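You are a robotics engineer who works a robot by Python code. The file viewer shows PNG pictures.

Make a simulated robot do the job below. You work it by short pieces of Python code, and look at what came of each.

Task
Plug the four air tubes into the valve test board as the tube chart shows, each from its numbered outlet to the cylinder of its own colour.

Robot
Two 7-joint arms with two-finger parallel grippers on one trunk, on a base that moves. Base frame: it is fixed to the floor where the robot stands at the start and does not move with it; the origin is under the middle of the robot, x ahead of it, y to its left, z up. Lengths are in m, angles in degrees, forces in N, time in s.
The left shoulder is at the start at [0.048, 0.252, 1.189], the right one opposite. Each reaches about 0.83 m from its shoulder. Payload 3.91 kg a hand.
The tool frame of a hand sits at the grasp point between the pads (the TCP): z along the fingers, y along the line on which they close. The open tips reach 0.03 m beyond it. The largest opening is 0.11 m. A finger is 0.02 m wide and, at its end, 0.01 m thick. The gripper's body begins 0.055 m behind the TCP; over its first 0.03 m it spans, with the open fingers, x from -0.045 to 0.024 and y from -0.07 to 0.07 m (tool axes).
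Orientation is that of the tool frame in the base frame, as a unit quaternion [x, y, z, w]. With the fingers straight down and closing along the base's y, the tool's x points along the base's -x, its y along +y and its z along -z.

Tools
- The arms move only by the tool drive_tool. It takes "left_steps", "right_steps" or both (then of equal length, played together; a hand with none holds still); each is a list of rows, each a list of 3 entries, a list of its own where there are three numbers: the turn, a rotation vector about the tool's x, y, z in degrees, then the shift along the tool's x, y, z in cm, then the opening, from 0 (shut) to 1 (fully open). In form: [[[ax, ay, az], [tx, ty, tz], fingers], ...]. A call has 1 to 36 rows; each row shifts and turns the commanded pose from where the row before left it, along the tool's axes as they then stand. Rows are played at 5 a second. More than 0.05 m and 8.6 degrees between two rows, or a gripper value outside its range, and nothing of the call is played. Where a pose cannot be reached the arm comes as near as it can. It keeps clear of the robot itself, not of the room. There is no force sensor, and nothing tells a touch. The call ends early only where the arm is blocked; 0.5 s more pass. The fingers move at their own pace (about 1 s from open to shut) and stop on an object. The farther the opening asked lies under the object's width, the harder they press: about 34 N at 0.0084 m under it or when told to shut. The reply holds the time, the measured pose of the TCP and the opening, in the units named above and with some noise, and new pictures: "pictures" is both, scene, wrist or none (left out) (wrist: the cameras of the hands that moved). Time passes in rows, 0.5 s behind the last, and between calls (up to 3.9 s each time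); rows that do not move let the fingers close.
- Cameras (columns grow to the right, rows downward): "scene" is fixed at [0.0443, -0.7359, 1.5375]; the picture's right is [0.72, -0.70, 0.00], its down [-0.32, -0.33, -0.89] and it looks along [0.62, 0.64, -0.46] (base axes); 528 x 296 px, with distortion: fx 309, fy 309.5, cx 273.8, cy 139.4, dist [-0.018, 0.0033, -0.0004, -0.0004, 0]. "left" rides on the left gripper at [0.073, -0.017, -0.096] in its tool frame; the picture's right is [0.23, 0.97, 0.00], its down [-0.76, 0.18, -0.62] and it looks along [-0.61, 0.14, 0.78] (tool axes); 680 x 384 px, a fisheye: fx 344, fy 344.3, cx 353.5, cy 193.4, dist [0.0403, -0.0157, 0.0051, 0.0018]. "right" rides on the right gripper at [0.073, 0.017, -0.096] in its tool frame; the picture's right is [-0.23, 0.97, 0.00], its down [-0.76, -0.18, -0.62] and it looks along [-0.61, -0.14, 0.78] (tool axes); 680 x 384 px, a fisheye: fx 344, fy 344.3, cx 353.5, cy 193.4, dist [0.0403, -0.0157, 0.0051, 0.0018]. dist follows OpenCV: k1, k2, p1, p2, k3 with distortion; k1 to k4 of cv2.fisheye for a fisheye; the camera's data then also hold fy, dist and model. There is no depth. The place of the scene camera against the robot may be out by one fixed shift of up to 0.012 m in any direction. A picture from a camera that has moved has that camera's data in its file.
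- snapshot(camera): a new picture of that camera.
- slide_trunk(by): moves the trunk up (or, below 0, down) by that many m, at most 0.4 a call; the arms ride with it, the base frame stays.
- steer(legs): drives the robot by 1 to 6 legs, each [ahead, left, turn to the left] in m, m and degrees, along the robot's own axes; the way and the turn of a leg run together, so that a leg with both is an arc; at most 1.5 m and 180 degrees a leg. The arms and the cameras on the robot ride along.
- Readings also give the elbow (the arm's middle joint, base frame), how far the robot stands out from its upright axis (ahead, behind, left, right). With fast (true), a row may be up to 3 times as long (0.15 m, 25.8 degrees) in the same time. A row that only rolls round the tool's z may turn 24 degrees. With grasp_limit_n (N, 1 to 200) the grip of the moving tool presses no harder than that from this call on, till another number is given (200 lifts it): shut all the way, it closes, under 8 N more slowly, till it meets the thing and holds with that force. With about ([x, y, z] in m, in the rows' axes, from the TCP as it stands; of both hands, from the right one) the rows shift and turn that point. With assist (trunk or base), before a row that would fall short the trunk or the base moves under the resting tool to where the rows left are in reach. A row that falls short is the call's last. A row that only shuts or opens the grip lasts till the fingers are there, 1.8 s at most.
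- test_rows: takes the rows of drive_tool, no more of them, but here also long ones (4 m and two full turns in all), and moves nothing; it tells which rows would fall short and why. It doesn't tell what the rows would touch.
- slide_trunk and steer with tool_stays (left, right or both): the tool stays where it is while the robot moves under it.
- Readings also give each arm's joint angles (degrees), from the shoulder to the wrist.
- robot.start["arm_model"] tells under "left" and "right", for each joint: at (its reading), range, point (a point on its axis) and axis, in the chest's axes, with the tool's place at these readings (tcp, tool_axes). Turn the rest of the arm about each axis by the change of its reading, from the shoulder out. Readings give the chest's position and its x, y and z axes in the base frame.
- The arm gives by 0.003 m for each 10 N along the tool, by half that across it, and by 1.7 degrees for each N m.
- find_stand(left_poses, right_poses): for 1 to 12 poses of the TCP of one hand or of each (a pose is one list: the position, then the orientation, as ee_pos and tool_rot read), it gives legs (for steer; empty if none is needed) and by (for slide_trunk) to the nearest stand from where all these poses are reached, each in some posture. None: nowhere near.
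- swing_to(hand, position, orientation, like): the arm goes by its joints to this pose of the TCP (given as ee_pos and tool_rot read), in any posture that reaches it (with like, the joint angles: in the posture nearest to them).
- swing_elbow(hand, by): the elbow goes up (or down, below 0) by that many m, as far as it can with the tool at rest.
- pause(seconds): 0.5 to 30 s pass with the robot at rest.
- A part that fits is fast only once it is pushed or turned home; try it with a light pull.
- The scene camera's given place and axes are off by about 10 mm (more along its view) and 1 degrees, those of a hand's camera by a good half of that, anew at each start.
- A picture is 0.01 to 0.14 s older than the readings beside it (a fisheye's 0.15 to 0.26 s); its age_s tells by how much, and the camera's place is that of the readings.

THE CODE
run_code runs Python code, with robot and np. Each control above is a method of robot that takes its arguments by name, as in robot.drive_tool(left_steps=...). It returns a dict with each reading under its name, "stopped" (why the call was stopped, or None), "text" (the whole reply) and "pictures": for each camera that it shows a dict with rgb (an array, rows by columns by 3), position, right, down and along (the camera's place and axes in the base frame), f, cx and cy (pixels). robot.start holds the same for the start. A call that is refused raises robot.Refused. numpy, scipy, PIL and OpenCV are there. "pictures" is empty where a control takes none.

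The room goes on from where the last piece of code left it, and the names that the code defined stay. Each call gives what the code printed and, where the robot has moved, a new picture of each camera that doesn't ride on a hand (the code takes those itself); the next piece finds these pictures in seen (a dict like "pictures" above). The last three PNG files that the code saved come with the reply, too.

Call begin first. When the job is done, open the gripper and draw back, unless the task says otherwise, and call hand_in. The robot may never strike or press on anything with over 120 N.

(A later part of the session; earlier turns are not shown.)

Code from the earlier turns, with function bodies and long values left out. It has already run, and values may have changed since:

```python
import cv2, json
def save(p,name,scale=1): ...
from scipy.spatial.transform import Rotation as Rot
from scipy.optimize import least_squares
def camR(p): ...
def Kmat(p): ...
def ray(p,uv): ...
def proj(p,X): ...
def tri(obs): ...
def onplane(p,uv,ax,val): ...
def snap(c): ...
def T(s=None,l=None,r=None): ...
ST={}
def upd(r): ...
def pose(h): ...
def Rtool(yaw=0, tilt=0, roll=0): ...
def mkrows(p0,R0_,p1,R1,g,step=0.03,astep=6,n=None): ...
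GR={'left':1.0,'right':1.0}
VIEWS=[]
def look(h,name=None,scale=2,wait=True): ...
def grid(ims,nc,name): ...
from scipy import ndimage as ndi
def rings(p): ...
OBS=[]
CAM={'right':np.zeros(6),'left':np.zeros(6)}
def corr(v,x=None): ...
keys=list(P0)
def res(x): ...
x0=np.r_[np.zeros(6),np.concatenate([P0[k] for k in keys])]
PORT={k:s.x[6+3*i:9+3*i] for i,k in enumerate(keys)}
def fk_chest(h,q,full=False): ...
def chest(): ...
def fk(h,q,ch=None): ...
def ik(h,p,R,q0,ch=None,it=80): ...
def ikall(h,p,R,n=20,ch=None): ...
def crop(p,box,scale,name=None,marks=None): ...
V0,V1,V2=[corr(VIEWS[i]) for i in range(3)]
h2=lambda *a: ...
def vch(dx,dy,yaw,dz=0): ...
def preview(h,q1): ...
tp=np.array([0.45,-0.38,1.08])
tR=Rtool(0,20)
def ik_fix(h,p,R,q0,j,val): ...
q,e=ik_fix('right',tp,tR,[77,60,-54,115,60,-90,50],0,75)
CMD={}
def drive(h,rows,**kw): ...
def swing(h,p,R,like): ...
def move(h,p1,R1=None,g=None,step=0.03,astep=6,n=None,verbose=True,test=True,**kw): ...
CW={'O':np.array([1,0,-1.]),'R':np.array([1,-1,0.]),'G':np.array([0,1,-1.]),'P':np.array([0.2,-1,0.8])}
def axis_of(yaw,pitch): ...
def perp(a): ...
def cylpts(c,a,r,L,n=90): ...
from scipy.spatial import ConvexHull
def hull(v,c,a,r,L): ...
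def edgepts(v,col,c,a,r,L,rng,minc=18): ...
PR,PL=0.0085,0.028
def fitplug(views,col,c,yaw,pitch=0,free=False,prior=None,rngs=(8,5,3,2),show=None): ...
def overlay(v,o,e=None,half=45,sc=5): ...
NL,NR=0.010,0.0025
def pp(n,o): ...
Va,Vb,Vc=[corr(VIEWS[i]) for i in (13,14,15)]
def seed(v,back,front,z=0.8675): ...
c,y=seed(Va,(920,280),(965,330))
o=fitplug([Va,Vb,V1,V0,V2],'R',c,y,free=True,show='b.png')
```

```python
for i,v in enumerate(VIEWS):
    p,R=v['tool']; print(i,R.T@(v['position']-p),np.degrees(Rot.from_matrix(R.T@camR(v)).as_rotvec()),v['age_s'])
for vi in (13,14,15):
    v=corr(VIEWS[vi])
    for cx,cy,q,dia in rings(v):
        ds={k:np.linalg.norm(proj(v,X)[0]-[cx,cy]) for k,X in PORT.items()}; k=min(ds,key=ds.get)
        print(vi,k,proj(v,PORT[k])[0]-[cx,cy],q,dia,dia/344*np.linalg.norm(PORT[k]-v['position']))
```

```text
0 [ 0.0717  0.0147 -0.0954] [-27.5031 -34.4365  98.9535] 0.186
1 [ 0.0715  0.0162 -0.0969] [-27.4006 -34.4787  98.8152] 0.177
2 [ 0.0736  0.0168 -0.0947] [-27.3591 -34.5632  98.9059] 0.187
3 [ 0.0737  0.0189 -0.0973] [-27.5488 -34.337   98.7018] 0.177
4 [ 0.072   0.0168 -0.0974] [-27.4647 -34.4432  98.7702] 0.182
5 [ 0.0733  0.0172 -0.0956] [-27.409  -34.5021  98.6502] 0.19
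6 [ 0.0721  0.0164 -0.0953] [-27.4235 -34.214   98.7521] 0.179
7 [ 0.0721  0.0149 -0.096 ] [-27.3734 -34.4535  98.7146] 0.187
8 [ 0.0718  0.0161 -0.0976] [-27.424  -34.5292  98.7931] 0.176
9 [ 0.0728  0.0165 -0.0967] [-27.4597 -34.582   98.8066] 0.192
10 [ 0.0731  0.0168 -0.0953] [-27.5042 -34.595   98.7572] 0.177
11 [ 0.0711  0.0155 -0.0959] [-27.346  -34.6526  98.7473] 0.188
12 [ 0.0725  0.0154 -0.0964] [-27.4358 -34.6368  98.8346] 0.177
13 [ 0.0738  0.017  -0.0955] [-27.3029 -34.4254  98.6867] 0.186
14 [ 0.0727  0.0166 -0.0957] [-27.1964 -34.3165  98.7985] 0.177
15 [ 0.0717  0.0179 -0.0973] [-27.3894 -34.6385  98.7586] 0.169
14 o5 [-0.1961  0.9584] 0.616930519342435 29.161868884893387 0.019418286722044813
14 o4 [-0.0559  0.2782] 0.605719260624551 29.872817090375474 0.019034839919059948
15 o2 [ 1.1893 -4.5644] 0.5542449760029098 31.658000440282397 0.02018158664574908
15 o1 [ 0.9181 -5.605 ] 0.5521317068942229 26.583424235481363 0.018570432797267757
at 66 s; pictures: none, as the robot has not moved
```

```python
for i in range(3):
    v=look('right'); p,R=v['tool']; print(v['position'],p,R.T@(v['position']-p))
del VIEWS[-2:]
def addobs(vi,thr=14):
    v=corr(VIEWS[vi]); n=0
    for cx,cy,q,dia in rings(v):
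        if q>1.0: continue
        ds={k:np.linalg.norm(proj(v,X)[0]-[cx,cy]) for k,X in PORT.items()}; k=min(ds,key=ds.get)
        if ds[k]<thr: OBS.append((vi,k,np.array([cx,cy]),dia)); n+=1
    return n
for vi in (14,15,16): print(addobs(vi))
NOM={'right':(np.array([0.073,0.017,-0.096]),np.array([[-0.2277,0.9738,0],[-0.7607,-0.1778,-0.6243],[-0.6079,-0.1421,0.7812]]).T),
     'left':(np.array([0.073,-0.017,-0.096]),np.array([[0.2277,0.9738,0],[-0.7607,0.1778,-0.6243],[-0.6079,0.1421,0.7812]]).T)}
def fromtool(v):
    p,R=v['tool']; t,Rc=NOM[v['hand']]; q=dict(v); q['position']=p+R@t; q['right'],q['down'],q['along']=(R@Rc).T; return q
def calib(VV,obs):
    def res(x):
        r=[];cv={}
        for vi,k,uv,d in obs:
            if vi not in cv: cv[vi]=corr(VV[vi],x[:6])
            i=keys.index(k); r+=list(proj(cv[vi],x[6+3*i:9+3*i])[0]-uv)
        r+=list(x[3:6]/0.006*0.3); return np.array(r)
    s=least_squares(res,x0,x_scale=0.001)
    print('rms',np.sqrt(np.mean(s.fun**2)),np.degrees(s.x[:3]),s.x[3:6]*1000)
    rr=s.fun[:-3].reshape(-1,2)
    for vi in sorted(set(o[0] for o in obs)):
        m=[i for i,o in enumerate(obs) if o[0]==vi]; print(' ',vi,rr[m].mean(0),rr[m].std(0))
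    print(s.x[6:].reshape(-1,3)[[0,5,6,9]])
    return s
sa=calib(VIEWS,OBS); sb=calib([fromtool(v) for v in VIEWS],OBS)
```

```text
[ 0.4083 -0.2444  1.067 ] [ 0.5202 -0.2599  1.0191] [ 0.0727  0.0154 -0.0976]
[ 0.4083 -0.2444  1.0669] [ 0.5201 -0.2599  1.0191] [ 0.0727  0.0154 -0.0975]
[ 0.4083 -0.2444  1.0669] [ 0.5201 -0.2599  1.0191] [ 0.0727  0.0154 -0.0975]
2
2
4
rms 0.5636968545716506 [-0.3286  0.0541 -0.6008] [-5.283  -1.1328 -3.6033]
  0 [ 0.1603 -0.5624] [0.0357 0.1344]
  2 [-0.3435  0.544 ] [0.1705 0.1352]
  3 [-0.0702 -0.2169] [0.2057 0.1882]
  5 [ 0.2935 -0.1516] [0.2085 0.38  ]
  6 [-0.5349  0.4452] [0.4965 0.3865]
  7 [-0.0911  0.4792] [0.1874 0.2116]
  8 [-0.5064 -0.588 ] [0.4184 0.3429]
  9 [0.234  0.2696] [0.2243 0.6883]
  10 [ 0.2491 -0.5438] [0.3924 0.1158]
  11 [ 0.0176 -0.1023] [0.1542 0.4041]
  12 [ 0.749  -0.3957] [0.0316 0.2562]
  14 [0.2246 1.5473] [0.0224 0.2465]
  15 [ 0.561  -1.8499] [0.0347 0.2577]
  16 [0.3324 0.3715] [0.2754 0.0855]
[[ 0.6778 -0.116   0.9369]
 [ 0.651  -0.3646  0.9369]
 [ 0.6781 -0.105   1.0408]
 [ 0.6504 -0.3743  1.0418]]
rms 0.619867296543465 [0.4712 0.2379 0.0167] [-9.5571  1.1176 -1.7603]
  0 [-0.0593  0.6494] [0.3695 0.1197]
  2 [-0.6079 -0.3036] [0.0945 0.122 ]
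  3 [ 0.6585 -0.6995] [0.2827 0.1096]
  5 [ 0.7391 -0.9833] [0.3787 0.2202]
  6 [ 0.0951 -0.0579] [0.3453 0.3756]
  7 [-0.4876 -0.3026] [0.1342 0.2707]
  8 [-0.1346 -0.6787] [0.2382 0.1943]
  9 [-0.0445  1.3914] [0.2761 0.1289]
  10 [0.1339 0.224 ] [0.1844 0.1636]
  11 [-0.6474  0.8543] [0.1764 0.1198]
  12 [ 0.1947 -0.1472] [0.1164 0.1755]
  14 [ 0.6651 -0.5983] [0.2765 0.0988]
  15 [0.2658 0.3649] [0.4069 0.2651]
  16 [0.0679 0.8187] [0.0572 0.194 ]
[[ 0.678  -0.1183  0.9352]
 [ 0.6485 -0.3655  0.9351]
 [ 0.678  -0.1097  1.0406]
 [ 0.6492 -0.3772  1.0394]]
at 67 s; pictures: scene
```

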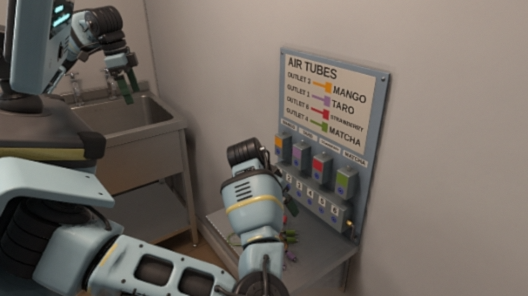

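```python
v=dict(VIEWS[3]); v['tool']=(np.zeros(3),np.eye(3)); v0=fromtool(v)
F=np.array([[0.01,-0.055,0.03],[-0.01,-0.055,0.03],[0.01,0.055,0.03],[-0.01,0.055,0.03]])
for s in (sa,sb): print(proj(corr(v0,s.x[:6]),F)*2+0.5)
ims=[]
for g in [0.6,0.3,0.15,0.0]:
    drive('right',[[[0,0,0],[0,0,0],g]]); v=look('right'); print(len(VIEWS)-1,v['width'])
    w=v['width']/2; F=np.array([[0.01,-w,0.03],[-0.01,-w,0.03],[0.01,w,0.03],[-0.01,w,0.03]])
    ims.append(crop(v,(270,80,470,240),4,marks=proj(corr(v0,sb.x[:6]),F)))
grid(ims,2,'a.png')
GR['right']=0.0
grid([crop(VIEWS[12],(200,130,300,230),8),crop(VIEWS[12],(470,80,570,180),8)],2,'b.png')
```

```text
[[484.8638 306.9346]
 [517.105  374.88  ]
 [978.8031 212.8684]
 [979.2495 292.5174]]
[[497.6179 307.3947]
 [529.8991 376.7901]
 [995.4839 208.0004]
 [995.7676 288.4278]]
17 0.0661
18 0.0331
19 0.0163
20 0.0001
at 72 s; pictures: scene, a.png, b.png
```

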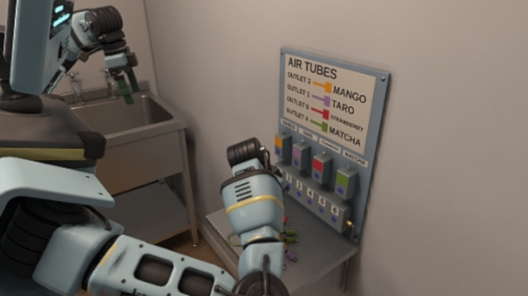

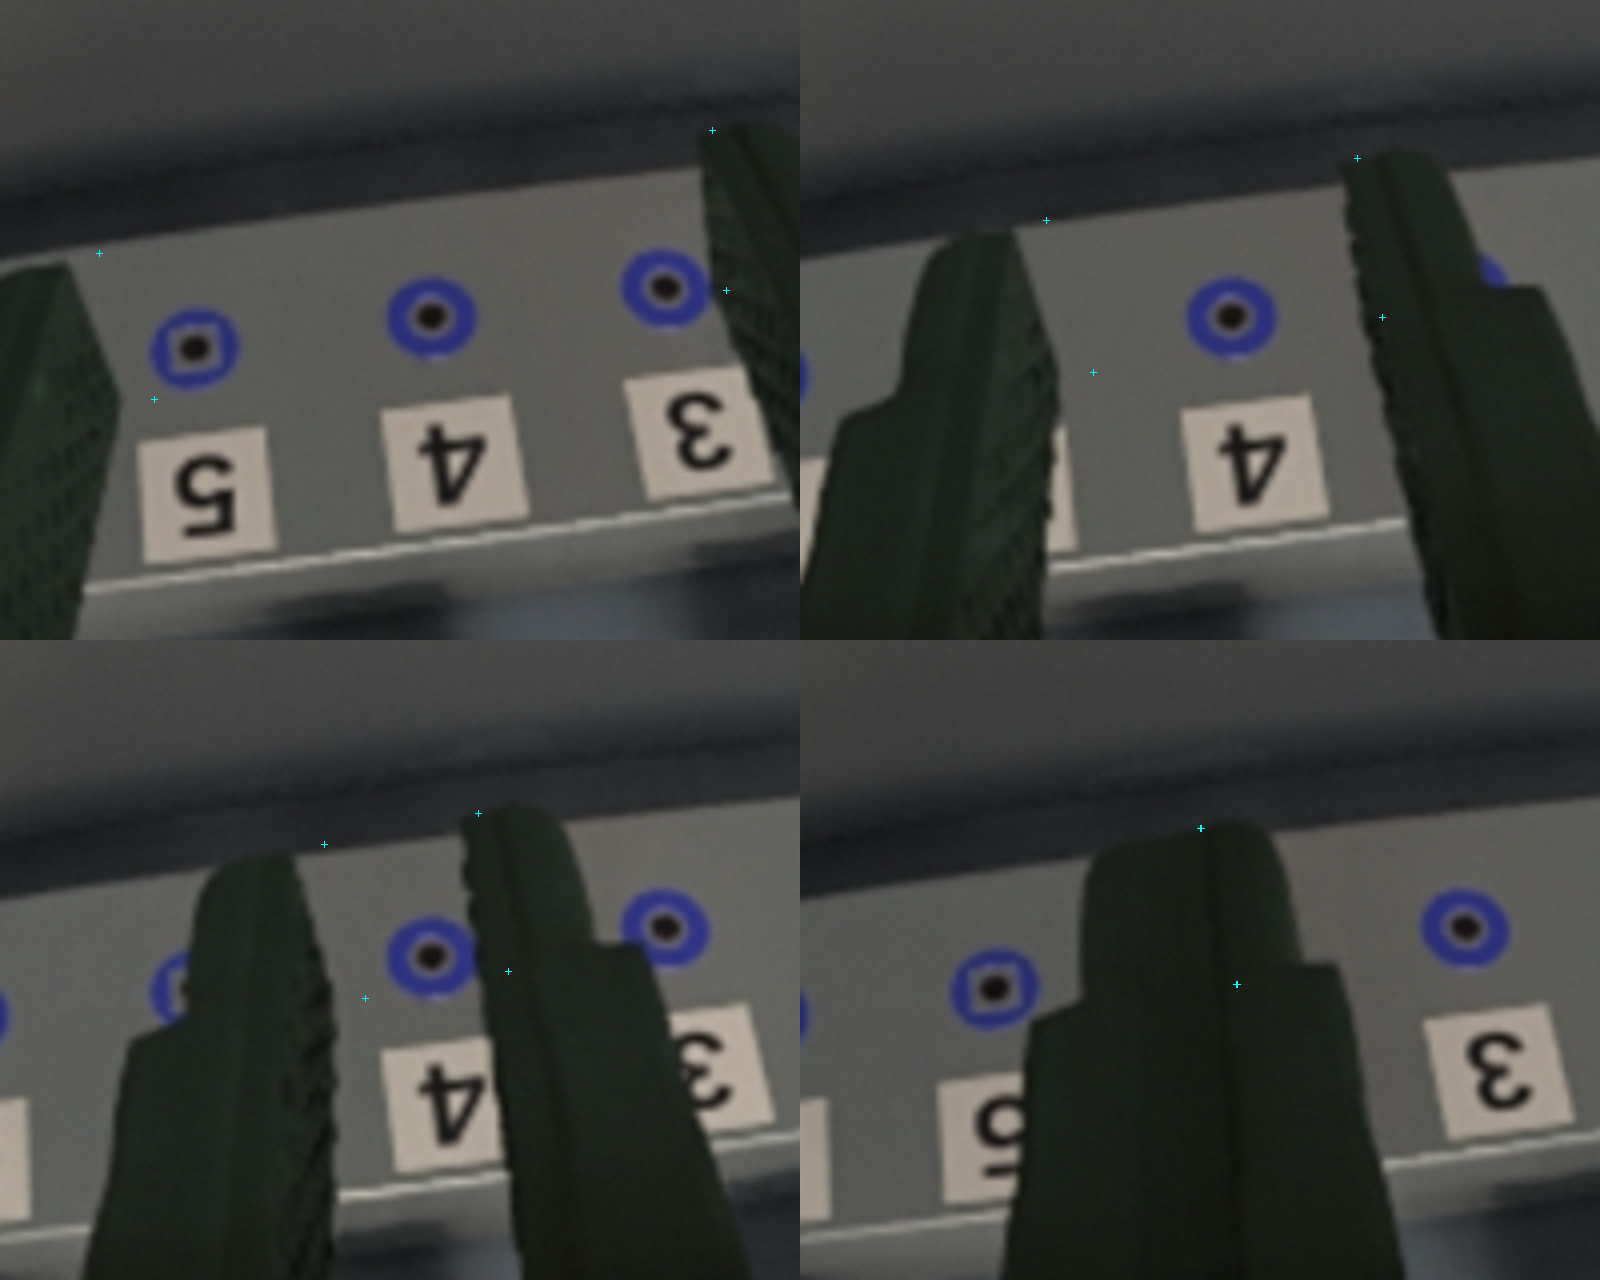

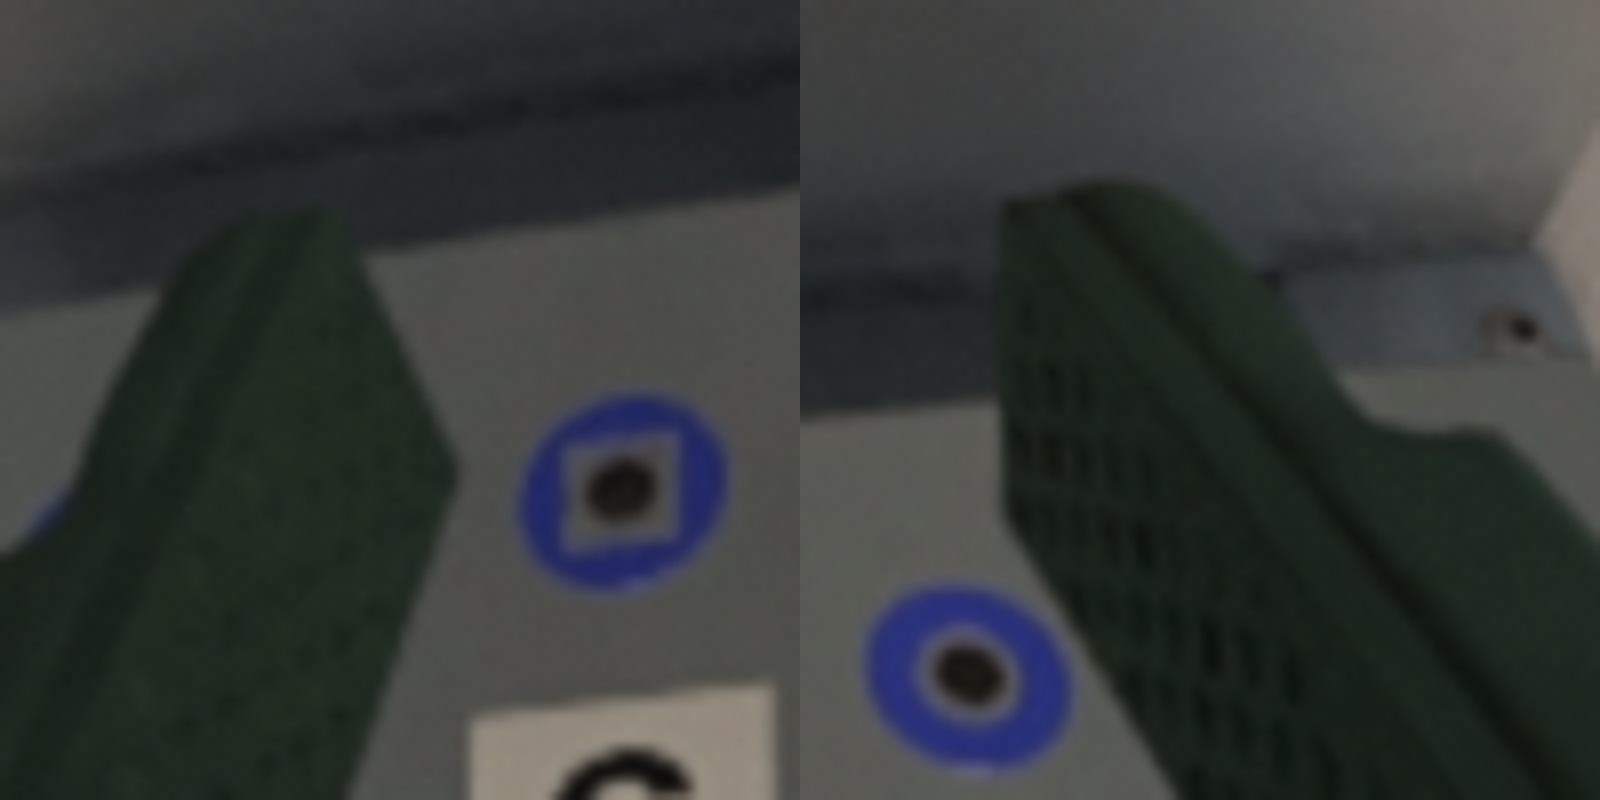

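```python
FO={'right':[(0.1102,1,-1,(240.8,154.9)),(0.1102,-1,-1,(256.9,188.6)),(0.1102,1,1,(494.8,104.6)),(0.1102,-1,1,(494.9,143.6)),(0.0661,1,-1,(286.6,145.1)),(0.0661,-1,-1,(299.9,180.1)),(0.0661,1,1,(444.1,113.6)),(0.0331,1,-1,(323.1,137.1)),(0.0331,1,1,(404.6,120.9)),(0.0163,1,-1,(342.9,132.9)),(0.0163,1,1,(384.6,124.6))]}
def blend(v,al,be):
    t=fromtool(v); q=dict(v); q['position']=al*np.array(v['position'])+(1-al)*t['position']
    R=camR(t)@Rot.from_rotvec(be*Rot.from_matrix(camR(t).T@camR(v)).as_rotvec()).as_matrix(); q['right'],q['down'],q['along']=R.T; return q
def calib2(obs,usef=True):
    def res(x):
        r=[];cv={}
        for vi,k,uv,d in obs:
            if vi not in cv: cv[vi]=corr(blend(VIEWS[vi],x[36],x[37]),x[:6])
            i=keys.index(k); r+=list(proj(cv[vi],x[6+3*i:9+3*i])[0]-uv)
        c0=corr(v0,x[:6])
        for w,sx,sy,uv in FO['right']: r+=list((proj(c0,[sx*x[38],sy*(w/2+x[39]),x[40]])[0]-uv)*(1 if usef else 0.01))
        r+=list(x[3:6]/0.006*0.3)+[(x[38]-0.01)*300,x[39]*100,(x[40]-0.03)*300]; return np.array(r)
    s=least_squares(res,np.r_[x0,0.5,0.5,0.01,0.001,0.03],x_scale='jac')
    print('rms',np.sqrt(np.mean(s.fun**2)),np.degrees(s.x[:3]),s.x[3:6]*1000,s.x[36:])
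    rr=s.fun[:2*len(obs)].reshape(-1,2)
    for vi in sorted(set(o[0] for o in obs)):
        m=[i for i,o in enumerate(obs) if o[0]==vi]; print(' ',vi,rr[m].mean(0),rr[m].std(0))
    print(s.fun[2*len(obs):-6].round(1)); print(s.x[6:36].reshape(-1,3))
    return s
s1=calib2(OBS,False); s2=calib2(OBS)
```

```text
rms 0.39739892265938936 [ 0.0052  0.1274 -0.3484] [-6.8868 -0.329  -2.8454] [0.6248 0.419  0.01   0.0004 0.03  ]
  0 [ 0.1245 -0.075 ] [0.1632 0.094 ]
  2 [-0.5527  0.2341] [0.0657 0.0921]
  3 [ 0.3139 -0.4211] [0.1367 0.0901]
  5 [ 0.4712 -0.4556] [0.2469 0.1959]
  6 [-0.1779  0.1013] [0.3571 0.2911]
  7 [-0.1947  0.1021] [0.1333 0.1855]
  8 [-0.3607 -0.6424] [0.1863 0.1996]
  9 [0.064 0.784] [0.2547 0.4521]
  10 [ 0.1533 -0.1152] [0.1998 0.095 ]
  11 [-0.343   0.3244] [0.1131 0.1734]
  12 [ 0.4818 -0.1999] [0.0482 0.0993]
  14 [0.4199 0.6742] [0.127  0.2106]
  15 [ 0.3539 -0.8005] [0.1122 0.0635]
  16 [0.2947 0.4326] [0.1416 0.0712]
[ 0. -0.  0. -0. -0.  0. -0.  0.  0. -0.  0. -0. -0. -0.  0. -0. -0. -0.  0. -0. -0. -0.]
[[ 0.6778 -0.1169  0.9362]
 [ 0.6724 -0.1664  0.936 ]
 [ 0.6669 -0.216   0.9359]
 [ 0.6611 -0.2657  0.936 ]
 [ 0.6554 -0.3153  0.9362]
 [ 0.65   -0.3649  0.9362]
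 [ 0.6779 -0.107   1.0408]
 [ 0.6692 -0.1958  1.0407]
 [ 0.6589 -0.2853  1.0409]
 [ 0.6495 -0.3752  1.0409]]
rms 0.4337027562402389 [ 0.0885  0.0697 -0.3134] [-6.3321  0.3473 -2.7934] [0.6024 0.414  0.0097 0.0009 0.0289]
  0 [0.2777 0.0402] [0.1121 0.0782]
  2 [-0.4785  0.2611] [0.0459 0.0874]
  3 [ 0.3139 -0.3353] [0.0602 0.1182]
  5 [ 0.5089 -0.4545] [0.2679 0.201 ]
  6 [-0.2033  0.0949] [0.3076 0.2816]
  7 [-0.2628  0.1199] [0.129  0.1287]
  8 [-0.3854 -0.8013] [0.1856 0.1938]
  9 [0.0791 0.7339] [0.2424 0.3885]
  10 [ 0.2461 -0.3087] [0.1578 0.0587]
  11 [-0.5023  0.434 ] [0.1193 0.1394]
  12 [ 0.4541 -0.3024] [0.0657 0.0814]
  14 [0.2968 0.6501] [0.0668 0.1846]
  15 [ 0.1089 -0.6283] [0.0536 0.0496]
  16 [0.3219 0.44  ] [0.1254 0.0658]
[ 0.5  0.2  0.2 -0.4 -0.3  1.  -0.3  0.9 -0.1 -0.4  0.3 -0.3 -0.   0.2 -0.1 -0.3  0.5 -0.2 -0.6 -0.1  0.5 -0.2]
[[ 0.678  -0.1167  0.9365]
 [ 0.6725 -0.1661  0.9364]
 [ 0.6669 -0.2158  0.9363]
 [ 0.6612 -0.2655  0.9364]
 [ 0.6554 -0.315   0.9365]
 [ 0.6499 -0.3645  0.9365]
 [ 0.6783 -0.1067  1.0411]
 [ 0.6693 -0.1956  1.0411]
 [ 0.6589 -0.285   1.0412]
 [ 0.6495 -0.3749  1.0412]]
at 72 s; pictures: none, as the robot has not moved
```

```python
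CAM['right']=s2.x[:6].copy()
BY=np.radians(-6.45); BN=np.array([np.cos(BY),np.sin(BY),0]); BT=np.array([-np.sin(BY),np.cos(BY),0]); BZ=np.array([0,0,1.])
B0=s2.x[6:24].reshape(-1,3).mean(0); print(B0)
def W(u,t,z): return B0-u*BN+t*BT+z*BZ
def Bc(X): d=np.array(X)-B0; return np.array([-d@BN,d@BT,d@BZ])
PB={**{'o%d'%(i+1):(0,0.125-0.05*i,0) for i in range(6)},**{k:(0,0.135-0.09*i,0.105) for i,k in enumerate(['cO','cP','cR','cG'])}}
PORT={k:W(*PB[k]) for k in PB}
print(np.array([PORT[k]-s2.x[6+3*i:9+3*i] for i,k in enumerate(keys)])*1000)
def cam(v): return corr(blend(v,0.6,0.4))
V1=cam(VIEWS[1])
tr={'O':[(1290,420),(1180,438),(1105,450),(912,480),(708,514),(630,517),(550,520),(470,555),(405,600),(378,688),(400,755),(450,780),(497,787),(635,795),(710,777),(885,735),(1220,670),(1320,655)],
'R':[(1015,865),(945,795),(885,735),(828,665),(815,635),(708,514),(652,470),(635,455),(500,340),(390,265),(325,240),(250,268),(215,350),(245,425),(310,497),(405,600),(490,675),(533,710),(635,795),(668,835),(790,955),(860,1015)],
'G':[(450,885),(492,800),(497,787),(533,710),(553,668),(630,517),(652,470),(663,450),(710,320),(800,180),(880,85),(950,65),(1030,95),(1068,180),(1035,310),(975,395),(912,480),(815,635),(795,662),(710,777),(668,835),(640,880),(580,955)],
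'P':[(200,708),(300,693),(378,688),(490,675),(553,668),(680,655),(795,662),(828,665),(970,658),(1090,610),(1125,530),(1105,450),(1050,405),(975,395),(880,400),(663,450),(635,455),(310,497),(265,505),(155,518)]}
TR={}
for k,pts in tr.items():
    TR[k]=np.array([Bc(onplane(V1,((u+.5)/4-.5+200,(v+.5)/4-.5),2,0.861)) for u,v in pts])
    print(k,'centre to centre',np.linalg.norm(np.diff(TR[k],axis=0),axis=1).sum(),TR[k][0],TR[k][-1])
# layered polylines
LV={'O':(8,1),'R':(7,2),'G':(6,4),'P':(5,3)}; SW={'O':(6,7),'R':(10,11),'G':(10,12),'P':(9,11)}
def layered(k):
    P=TR[k].copy(); a,b=SW[k]; P[:,2]=np.interp(np.arange(len(P)),[a,b],LV[k])*0.006-0.08; return P
PT={'O':('o3','cO'),'R':('o6','cR'),'G':('o4','cG'),'P':('o1','cP')}
def ext(p,port,rank):
    H=0.15+0.012*rank; u,t,z=PB[port]; ud=0.045 if port[0]=='o' else 0.03
    return np.array([[p[0],p[1],H],[ud,t,H],[ud,t,z],[0,t,z]])
def full(k,topport,ro,rc):
    P=layered(k); o,c=PT[k]
    if topport=='c': P=P[::-1]
    return np.vstack([ext(P[0],o,ro)[::-1],P,ext(P[-1],c,rc)])
def cross_sum(A,B,d=np.array([0.0013,0.0021,1.])):
    # signed crossings in the top view
    A=A-np.outer(A[:,2],d)*[1,1,0];B=B-np.outer(B[:,2],d)*[1,1,0]; out=[]
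    for i in range(len(A)-1):
        for j in range(len(B)-1):
            r=A[i+1]-A[i];s=B[j+1]-B[j];den=r[0]*s[1]-r[1]*s[0]
            if abs(den)<1e-14: continue
            q=B[j]-A[i];a=(q[0]*s[1]-q[1]*s[0])/den;b=(q[0]*r[1]-q[1]*r[0])/den
            if 0<=a<1 and 0<=b<1: out.append(int(np.sign(den)*np.sign(A[i,2]+a*r[2]-B[j,2]-b*s[2])))
    return sum(out)
import itertools
LK={}
for X,Y in itertools.combinations('ORGP',2):
    for ax in 'oc':
        for ay in 'oc':
            row=[]
            for fo in (0,1):
                for fc in (0,1):
                    LK[X,Y,ax,ay,fo,fc]=cross_sum(full(X,ax,fo,4+fc),full(Y,ay,1-fo,5-fc)); row.append(LK[X,Y,ax,ay,fo,fc])
            print(X,Y,ax,ay,row)
```

```text
[ 0.664  -0.2406  0.9364]
[[ 0.0301  0.282  -0.1219]
 [-0.1274  0.066   0.045 ]
 [-0.1162  0.0127  0.1207]
 [ 0.009   0.0235  0.0626]
 [ 0.1845 -0.1144 -0.0562]
 [ 0.0201 -0.2697 -0.0503]
 [ 0.8225  0.2839  0.2857]
 [-0.3026 -0.2867  0.3629]
 [ 0.0472 -0.3294  0.2152]
 [-0.6621  0.1767  0.241 ]]
O centre to centre 0.40246213828286054 [ 0.1803  0.1085 -0.0754] [ 0.133   0.1159 -0.0754]
R centre to centre 0.4087918542679369 [ 0.0928  0.0512 -0.0754] [ 0.0608  0.0181 -0.0754]
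G centre to centre 0.40862331057697776 [ 0.0968 -0.0653 -0.0754] [ 0.0791 -0.0399 -0.0754]
P centre to centre 0.40368060172242715 [ 0.1391 -0.1127 -0.0754] [ 0.1791 -0.1153 -0.0754]
O R o o [2, 2, 2, 2]
O R o c [-2, -2, -2, -2]
O R c o [-2, -2, -2, -2]
O R c c [2, 2, 2, 2]
O G o o [0, 0, 0, 0]
O G o c [0, 0, 0, 0]
O G c o [0, 0, 0, 0]
O G c c [0, 0, 0, 0]
O P o o [2, 2, 0, 0]
O P o c [-2, -2, -4, -4]
O P c o [-2, -2, -4, -4]
O P c c [2, 2, 0, 0]
R G o o [2, 2, 0, 0]
R G o c [2, 2, 0, 0]
R G c o [2, 2, 0, 0]
R G c c [2, 2, 0, 0]
R P o o [0, -2, -2, -4]
R P o c [0, -2, -2, -4]
R P c o [2, 0, 2, 0]
R P c c [2, 0, 2, 0]
G P o o [2, 2, 2, 2]
G P o c [-2, -2, -2, -2]
G P c o [-2, -2, -2, -2]
G P c c [2, 2, 2, 2]
at 72 s; pictures: none, as the robot has not moved
```

```python
move('right',[0.45,-0.40,1.10],Rtool(0,20),g=0.33)
imsL=[]
for tp,tR in [([0.46,0.05,1.12],Rtool(-40,25)),([0.53,-0.04,1.05],Rtool(-40,30)),([0.54,-0.08,1.02],Rtool(-15,30)),([0.56,-0.02,1.0],Rtool(-70,35)),([0.54,-0.06,1.03],Rtool(-40,30,-25)),([0.50,-0.08,1.0],Rtool(-40,15))]:
    try: move('left',tp,tR)
    except Exception as e: print(e); continue
    v=look('left'); imsL.append(v['rgb']); print(len(VIEWS)-1)
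grid(imsL,2,'a.png')
```

```text
right at [ 0.4512 -0.3999  1.1011] err mm [1.2 0.1 1.1] ang [ 0.2  0.1 -0.2] w 0.0361 q [  74   70  -28  118   78 -103   38] t 73.8
left at [0.459  0.0472 1.1205] err mm [-1.  -2.8  0.5] ang [ 0.3  0.1 -0.1] w 0.1101 q [ 122   31  -85  115  -94   78 -135] t 76.0
21
left at [ 0.5304 -0.0417  1.0518] err mm [ 0.4 -1.7  1.8] ang [ 0.1  0.3 -0.1] w 0.1101 q [ 116   16  -91   96 -106   68 -136] t 77.9
22
left at [ 0.5395 -0.0822  1.0214] err mm [-0.5 -2.2  1.4] ang [-0.   0.2  0.1] w 0.1101 q [ 114    4  -94   87 -115   76 -107] t 79.7
23
reach: left hand would fall short: row 10 (row 10: joint 7 at its end (1 is at the shoulder); short by 0.007 m and 6.0 degrees; another posture of the arm reaches the last pose; with assist the robot looks for a place from which the rows are in reach)
left at [ 0.5394 -0.0612  1.0308] err mm [-0.6 -1.2  0.8] ang [-0.4  0.1 -0.1] w 0.1101 q [ 104   18  -82   88  -91   58 -146] t 81.8
24
left at [ 0.4985 -0.0821  0.9999] err mm [-1.5 -2.1 -0.1] ang [-0.1 -0.   0. ] w 0.1101 q [ 113    5  -93   86  -98   76 -138] t 84.0
25
at 84 s; pictures: scene, a.png
```

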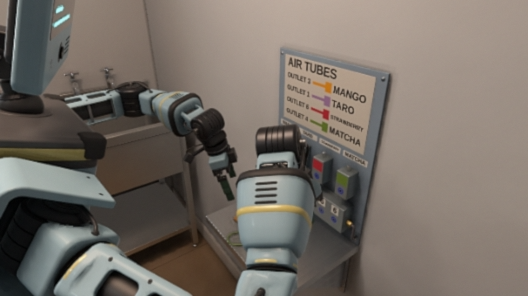

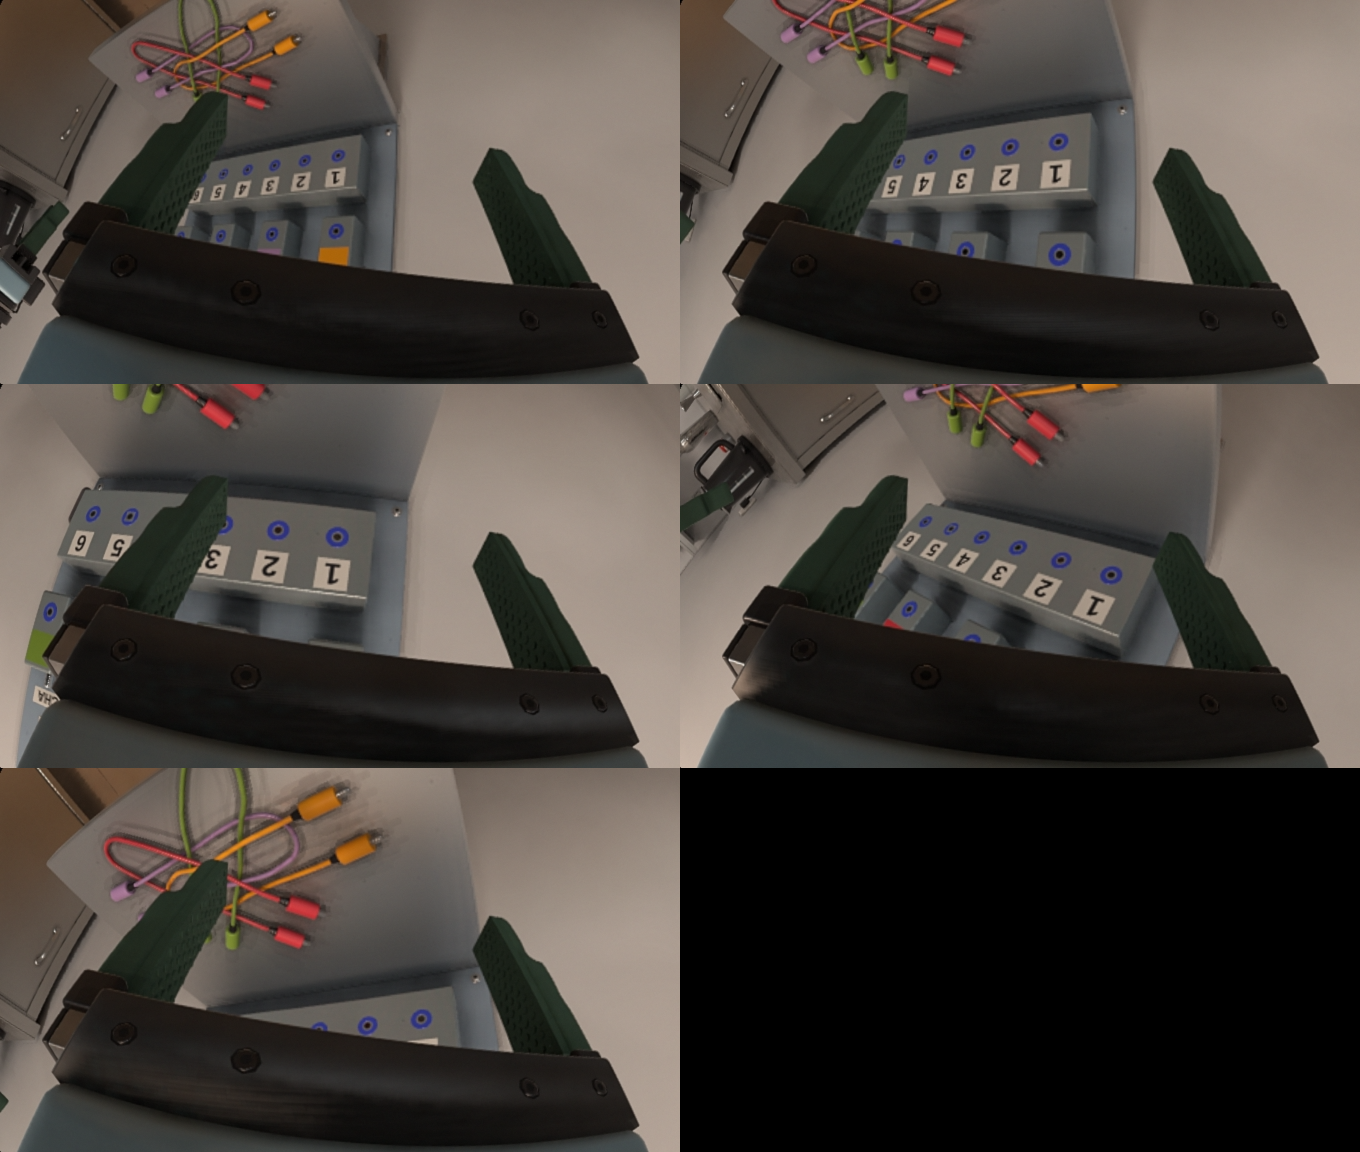

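```python
FO['left']=[(0.1101,1,-1,(227.3,94.0)),(0.1101,-1,-1,(226.8,131.5)),(0.1101,1,1,(490.3,147.8)),(0.1101,-1,1,(472.3,181.3))]
vz=dict(VIEWS[22]); vz['tool']=(np.zeros(3),np.eye(3)); v0L=fromtool(vz)
def match(v,thr=12):
    out=[]
    for cx,cy,q,dia in rings(v):
        if q>1.0: continue
        ds={k:np.linalg.norm(proj(v,X)[0]-[cx,cy]) for k,X in PORT.items()}; k=min(ds,key=ds.get)
        if ds[k]<thr: out.append((k,np.array([cx,cy])))
    return out
for it in range(2):
    ob=[(vi,k,uv) for vi in range(21,26) for k,uv in match(cam(VIEWS[vi]),16)]
    def res(x):
        cv={vi:corr(blend(VIEWS[vi],0.6,0.4),x[:6]) for vi in range(21,26)}
        r=[proj(cv[vi],PORT[k]+x[6:9])[0]-uv for vi,k,uv in ob]
        r+=[proj(corr(v0L,x[:6]),[sx*0.0097,sy*(w/2+0.0009),0.0289])[0]-uv for w,sx,sy,uv in FO['left']]
        return np.r_[np.ravel(r),x[6:9]*300]
    s=least_squares(res,np.zeros(9),x_scale=0.001); CAM['left']=s.x[:6].copy()
    print(len(ob),np.sqrt(np.mean(s.fun**2)),np.degrees(s.x[:3]),s.x[3:]*1000,s.fun[-11:-3].round(1))
grid([crop(VIEWS[23],(180,70,280,170),6,marks=[f[3] for f in FO['left']]),crop(VIEWS[23],(440,120,540,220),6,marks=[f[3] for f in FO['left']])],2,'a.png')
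import shutil,importlib.util
print(shutil.which('gcc'),shutil.which('cc'),importlib.util.find_spec('numba'))
```

```text
24 0.692666649110291 [-0.3351  0.1389  0.3502] [-3.6045  2.2687  4.4588  1.8677 -0.4901 -1.0639] [ 0.2 -1.5 -0.8  3.1  0.3 -1.1  0.6  0. ]
24 0.692666649110291 [-0.3351  0.1389  0.3502] [-3.6045  2.2687  4.4588  1.8677 -0.4901 -1.0639] [ 0.2 -1.5 -0.8  3.1  0.3 -1.1  0.6  0. ]
None None None
at 84 s; pictures: a.png
```

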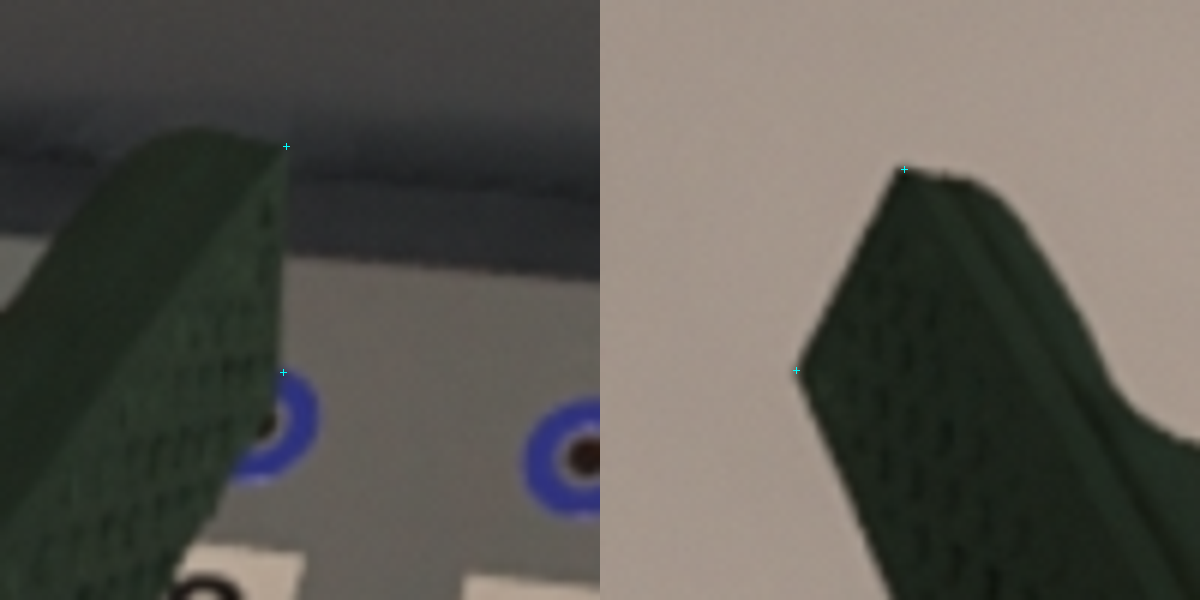

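```python
FO['left'][1]=(0.1101,-1,-1,(226.0,136.0))
s=least_squares(res,np.zeros(9),x_scale=0.001); CAM['left']=s.x[:6].copy()
print(len(ob),np.sqrt(np.mean(s.fun**2)),np.degrees(s.x[:3]),s.x[3:]*1000,s.fun[-11:-3].round(1))
def edgepts(v,col,c,a,r,L,rng,minc=14):
    rgb=v['rgb'].astype(float); sc=rgb@CW[col]
    poly,eq=hull(v,c,a,r,L); poly=np.vstack([poly,poly[:1]])
    _,eqr=hull(v,c-a*(L/2+0.012),a,0.0045,0.024)
    d=np.r_[0,np.cumsum(np.linalg.norm(np.diff(poly,axis=0),axis=1))]; s=np.arange(0,d[-1],1.5)
    pts=np.c_[np.interp(s,d,poly[:,0]),np.interp(s,d,poly[:,1])]
    out=[]; t=np.arange(-rng-2.5,rng+2.51,0.25); H,Wd=sc.shape
    for p in pts:
        if (eqr[:,:2]@p+eqr[:,2]).max()<1.0: continue
        n=eq[np.argmax(eq[:,:2]@p+eq[:,2]),:2]
        q=p+np.outer(t,n)
        if q[:,0].min()<0 or q[:,1].min()<0 or q[:,0].max()>Wd-1 or q[:,1].max()>H-1: continue
        pr=ndi.map_coordinates(sc,[q[:,1],q[:,0]],order=1)
        g=ndi.gaussian_filter1d(pr,3,order=1); g[:10]=0; g[-10:]=0; i=np.argmin(g)
        if i<=10 or i>=len(t)-11: continue
        hi,lo=pr[i-9],pr[i+9]
        if hi-lo<minc or lo>0.6*hi: continue
        seg=pr[i-9:i+10]; tt=t[i-9]+0.25*(np.clip((seg-lo)/(hi-lo),0,1).sum()-0.5)
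        e=p+tt*n
        if 'mask' in v and v['mask'][int(round(np.clip(e[1]+2*n[1],0,H-1))),int(round(np.clip(e[0]+2*n[0],0,Wd-1)))]: continue
        out.append(e)
    return np.array(out).reshape(-1,2)
def shifted(v,d):
    q=dict(v); R=camR(v); q['position']=v['position']+R[:,0]*d[0]+R[:,1]*d[1]; return q
PR,PL=0.007,0.025
def fitplug(views,col,c,yaw,pitch=0,free=False,prior=None,rngs=(8,5,3,2),show=None,sv=0.0007):
    nv=len(views); x=np.r_[c,np.radians(yaw),np.radians(pitch),PR,PL,np.zeros(2*nv)]; x00=x.copy()
    for rng in rngs:
        E=[edgepts(shifted(v,x[7+2*i:9+2*i]),col,x[:3],axis_of(x[3],x[4]),x[5],x[6],rng) for i,v in enumerate(views)]
        n=sum(len(e) for e in E); wt=np.ones(n)
        def f(y,w=True):
            r=[]
            for i,(v,e) in enumerate(zip(views,E)):
                if len(e)==0: continue
                _,eq=hull(shifted(v,y[7+2*i:9+2*i]),y[:3],axis_of(y[3],y[4]),y[5],y[6]); r+=list((e@eq[:,:2].T+eq[:,2]).max(1))
            if not w: return np.array(r)
            r=list(np.array(r)*wt)
            r+=[0,0] if free else [(y[5]-PR)*1e5,(y[6]-PL)*1e5]
            r+=list((y[:5]-x00[:5])*[30,30,30,1,1])+list(y[7:]/sv)
            if prior: r+=list(prior(y))
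            return np.array(r)
        for k in range(2):
            if k or rng<rngs[0]: wt=1/np.sqrt(1+(f(x,False)/(0.25*rng))**2)
            s=least_squares(f,x,x_scale=[.001,.001,.001,.05,.05,.001,.001]+[.001]*(2*nv),max_nfev=8); x=s.x
    o=dict(c=x[:3],yaw=np.degrees(x[3]),pitch=np.degrees(x[4]),a=axis_of(x[3],x[4]),r=x[5],L=x[6],n=[len(e) for e in E],mad=np.median(np.abs(f(x,False))) if n else None,sh=x[7:]*1000)
    o['ims']=[overlay(shifted(v,x[7+2*i:9+2*i]),o,e) for i,(v,e) in enumerate(zip(views,E))]
    if show: grid(o['ims'],min(3,len(views)),show)
    return o
VV={i:cam(VIEWS[i]) for i in (0,1,2,13,14,15,21,22,25)}
PLUG={}
sd={'O1':('O',0,88,(13,14,15,25)),'O2':('O',-1,98,(13,14,15,25)),'R1':('R',0,38,(13,14,1,25,22)),'R2':('R',-1,45,(13,14,25,22)),'G1':('G',0,-20,(13,1,22,2)),'G2':('G',-1,-40,(13,14,1,22,25)),'P2':('P',0,-97,(13,0,22,2)),'P1':('P',-1,-97,(13,1,25,21))}
for n,(col,i,yaw,vs) in sd.items():
    o=fitplug([VV[k] for k in vs],col,W(*TR[col][i]),yaw,free=True); PLUG[n]=o; pp(n,o); print('    ',o['sh'].round(1))
grid(PLUG['O2']['ims']+PLUG['R2']['ims'],4,'a.png')
```

```text
24 0.49009602959854137 [-0.3687  0.1013  0.4435] [-3.4522  1.6919  4.571   1.6378 -0.548  -1.4775] [-0.3 -0.2 -0.3 -0.1  0.3 -0.2  0.6  0.9]
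O1 [ 0.4959 -0.1189  0.871 ] yaw 88.6 pitch -6.6 r 0.0066 L 0.0253 [73, 79, 83, 65] 0.06
     [-0.4 -0.1  0.2  0.4  0.3 -0.3 -0.   0.2]
O2 [ 0.5397 -0.114   0.8688] yaw 93.7 pitch -1.5 r 0.0066 L 0.0246 [65, 72, 78, 54] 0.04
     [-0.4 -0.1  0.3  0.4  0.3 -0.3  0.1  0.3]
R1 [ 0.5729 -0.1814  0.8693] yaw 33.3 pitch -5.6 r 0.0067 L 0.0255 [66, 75, 55, 53, 49] 0.17
     [-0.6  0.   0.3  0.4  0.  -0.2  0.1  0.7 -0.2 -0.6]
R2 [ 0.6016 -0.2163  0.8682] yaw 33.4 pitch -0.7 r 0.0067 L 0.0253 [63, 73, 47, 44] 0.19
     [-0.6 -0.2  0.4  0.3  0.1  0.8 -0.1 -0.5]
G1 [ 0.555  -0.2904  0.8697] yaw -37.8 pitch -9.1 r 0.0066 L 0.0262 [67, 54, 32, 41] 0.11
     [-0.5 -0.   0.6  0.1 -0.1 -0.  -0.   0. ]
G2 [ 0.5766 -0.2689  0.868 ] yaw -45.1 pitch -5.7 r 0.0067 L 0.0258 [64, 78, 54, 33, 37] 0.17
     [-0.8 -0.4  0.3  0.2  0.2 -0.3  0.  -0.2  0.1  0.8]
P2 [ 0.5131 -0.3316  0.8677] yaw -91.6 pitch -7.8 r 0.0068 L 0.0255 [70, 42, 28, 49] 0.08
     [-0.3  0.3  0.3  0.2 -0.1 -0.4  0.  -0. ]
P1 [ 0.4748 -0.322   0.8668] yaw -96.3 pitch -3.5 r 0.0068 L 0.0411 [76, 55, 37, 24] 0.16
     [-0.2  0.2  0.8  0.8 -0.3  0.5 -0.5 -0.9]
at 84 s; pictures: a.png
```

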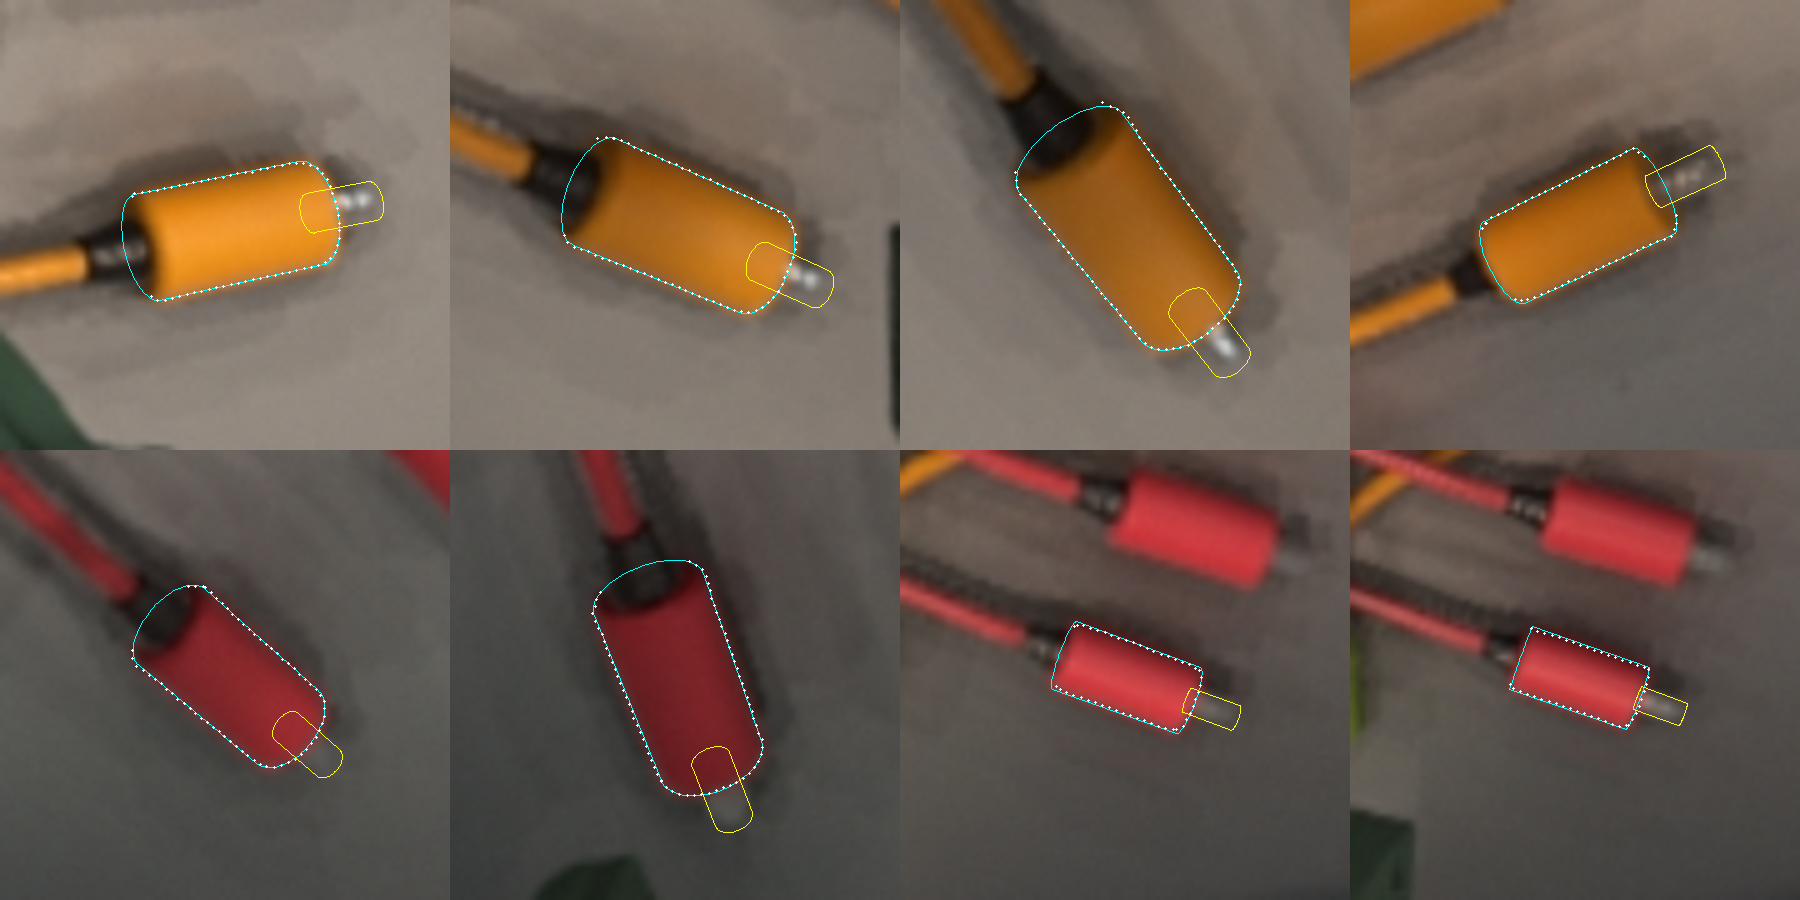

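```python
PR,PL=0.0067,0.0255; NL,NR=0.0095,0.002; ZS=0.8615
move('left',[0.47,0.09,1.04],Rtool(-55,15))
def grasp_pose(o,tilt=None,clear=0.0015,gap=0.0025):
    yaw=o['yaw']; pit=o['pitch']
    if tilt is None: tilt=float(np.clip(30+pit,15,36))
    R=Rtool(yaw,tilt); a=o['a']
    corners=[R@np.array([sx*0.01,0,0.03]) for sx in (1,-1)]
    front=max(c@a for c in corners); low=min(c[2] for c in corners)
    # tcp = c + s*a + k*n
    n=np.cross(a,np.cross([0,0,1.],a)); n/=np.linalg.norm(n)
    s=PL/2-gap-front
    p=o['c']+s*a
    kmin=(ZS+clear-low-p[2])/n[2]
    kbest=-min(c@n for c in corners)-0.009
    return p+max(kmin,kbest)*n,R
gp,gR=grasp_pose(PLUG['O1']); print(gp)
move('right',[0.48,-0.25,1.02],Rtool(45,20),g=0.27)
move('right',gp+[0,0,0.04],gR)
v=look('right'); vl=look('left')
o=fitplug([cam(v),cam(vl)],'O',PLUG['O1']['c'],88,-6); pp('O1',o); print(o['sh'])
grid([v['rgb'],vl['rgb']],2,'a.png')
```

```text
left at [0.4704 0.0885 1.0408] err mm [ 0.4 -1.5  0.8] ang [-0.1 -0.1 -0. ] w 0.1101 q [ 116   35  -90  111  -91   77 -159] t 86.1
[ 0.4957 -0.1297  0.8945]
right at [ 0.4805 -0.2503  1.0203] err mm [ 0.5 -0.3  0.3] ang [-0.2 -0.  -0.1] w 0.0299 q [ 73  51 -40 117  74 -96   7] t 88.1
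right at [ 0.4951 -0.1282  0.9347] err mm [-0.6  1.5  0.2] ang [ 0.   0.2 -0. ] w 0.0299 q [ 73  34 -51 100  75 -90 -35] t 90.3
O1 [ 0.4962 -0.1209  0.8725] yaw 88.6 pitch -8.4 r 0.0067 L 0.0255 [79, 32] 0.22
[ 0.1115 -0.0274  0.2911 -0.1146]
at 91 s; pictures: scene, a.png
```

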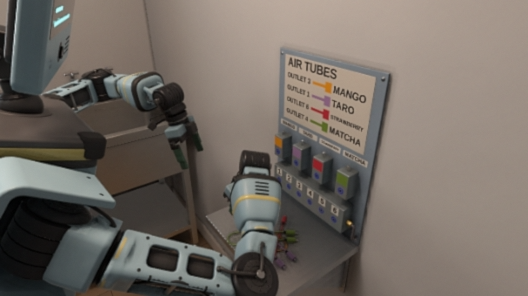

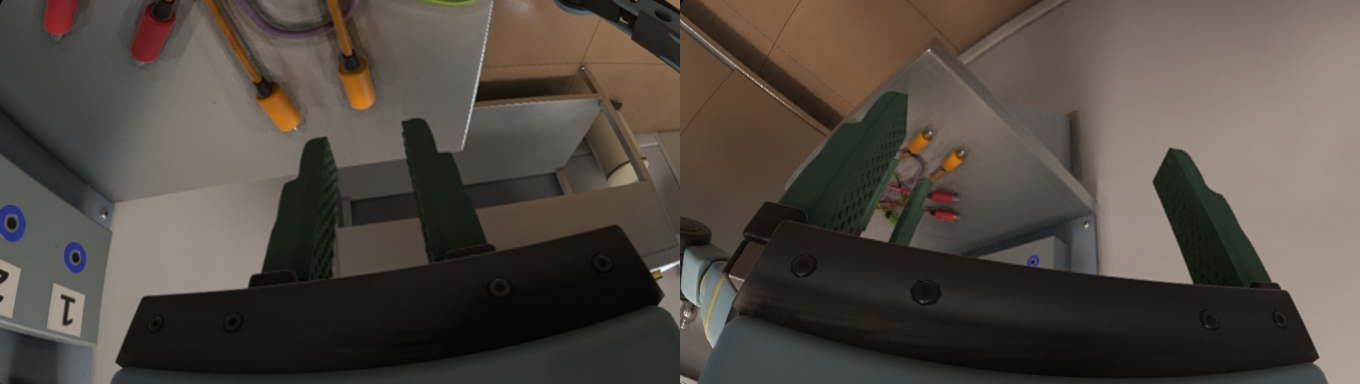

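```python
C0T={'right':corr(v0,CAM['right']),'left':corr(v0L,CAM['left'])}
def est_tool(cv):
    c0=C0T[cv['hand']]; R=camR(cv)@camR(c0).T; return cv['position']-R@c0['position'],R
def intool(v):
    q=dict(C0T[v['hand']]); q['rgb']=v['rgb']; return q
def goto_est(h,cv,p,R,**kw):
    pe,Re=est_tool(cv); pc,Rc=CMD[h]
    return move(h,pc+(np.array(p)-pe),R@Re.T@Rc,**kw)
o=fitplug([cam(v),VV[13],VV[14]],'O',PLUG['O1']['c'],88,-6); pp('O1',o); print(o['sh'])
gp,gR=grasp_pose(o); print(gp,est_tool(cam(v))[0])
goto_est('right',cam(v),gp,gR,step=0.012)
v=look('right'); print(est_tool(cam(v))[0])
a=overlay(cam(v),o,half=80,sc=4)
drive('right',[[[0,0,0],[0,0,0],0]]); GR['right']=0
v2=look('right'); print(ST['right_width'],pose('right')[0])
b=overlay(cam(v2),o,half=80,sc=4)
grid([a,b],2,'a.png')
```

```text
O1 [ 0.4962 -0.1184  0.8698] yaw 88.8 pitch -5.9 r 0.0067 L 0.0255 [79, 74, 80] 0.06
[ 0.3508 -0.0697 -0.4513 -0.0503  0.0384  0.4812]
[ 0.496  -0.1293  0.8945] [ 0.4958 -0.1281  0.9357]
right at [ 0.4975 -0.1295  0.8933] err mm [1.6 1.4 0. ] ang [ 0.  -0.2  0.1] w 0.0299 q [ 69  34 -52  98  72 -85 -39] t 92.4
[ 0.4966 -0.1296  0.8936]
0.012 [ 0.4972 -0.129   0.8934]
at 94 s; pictures: scene, a.png
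```

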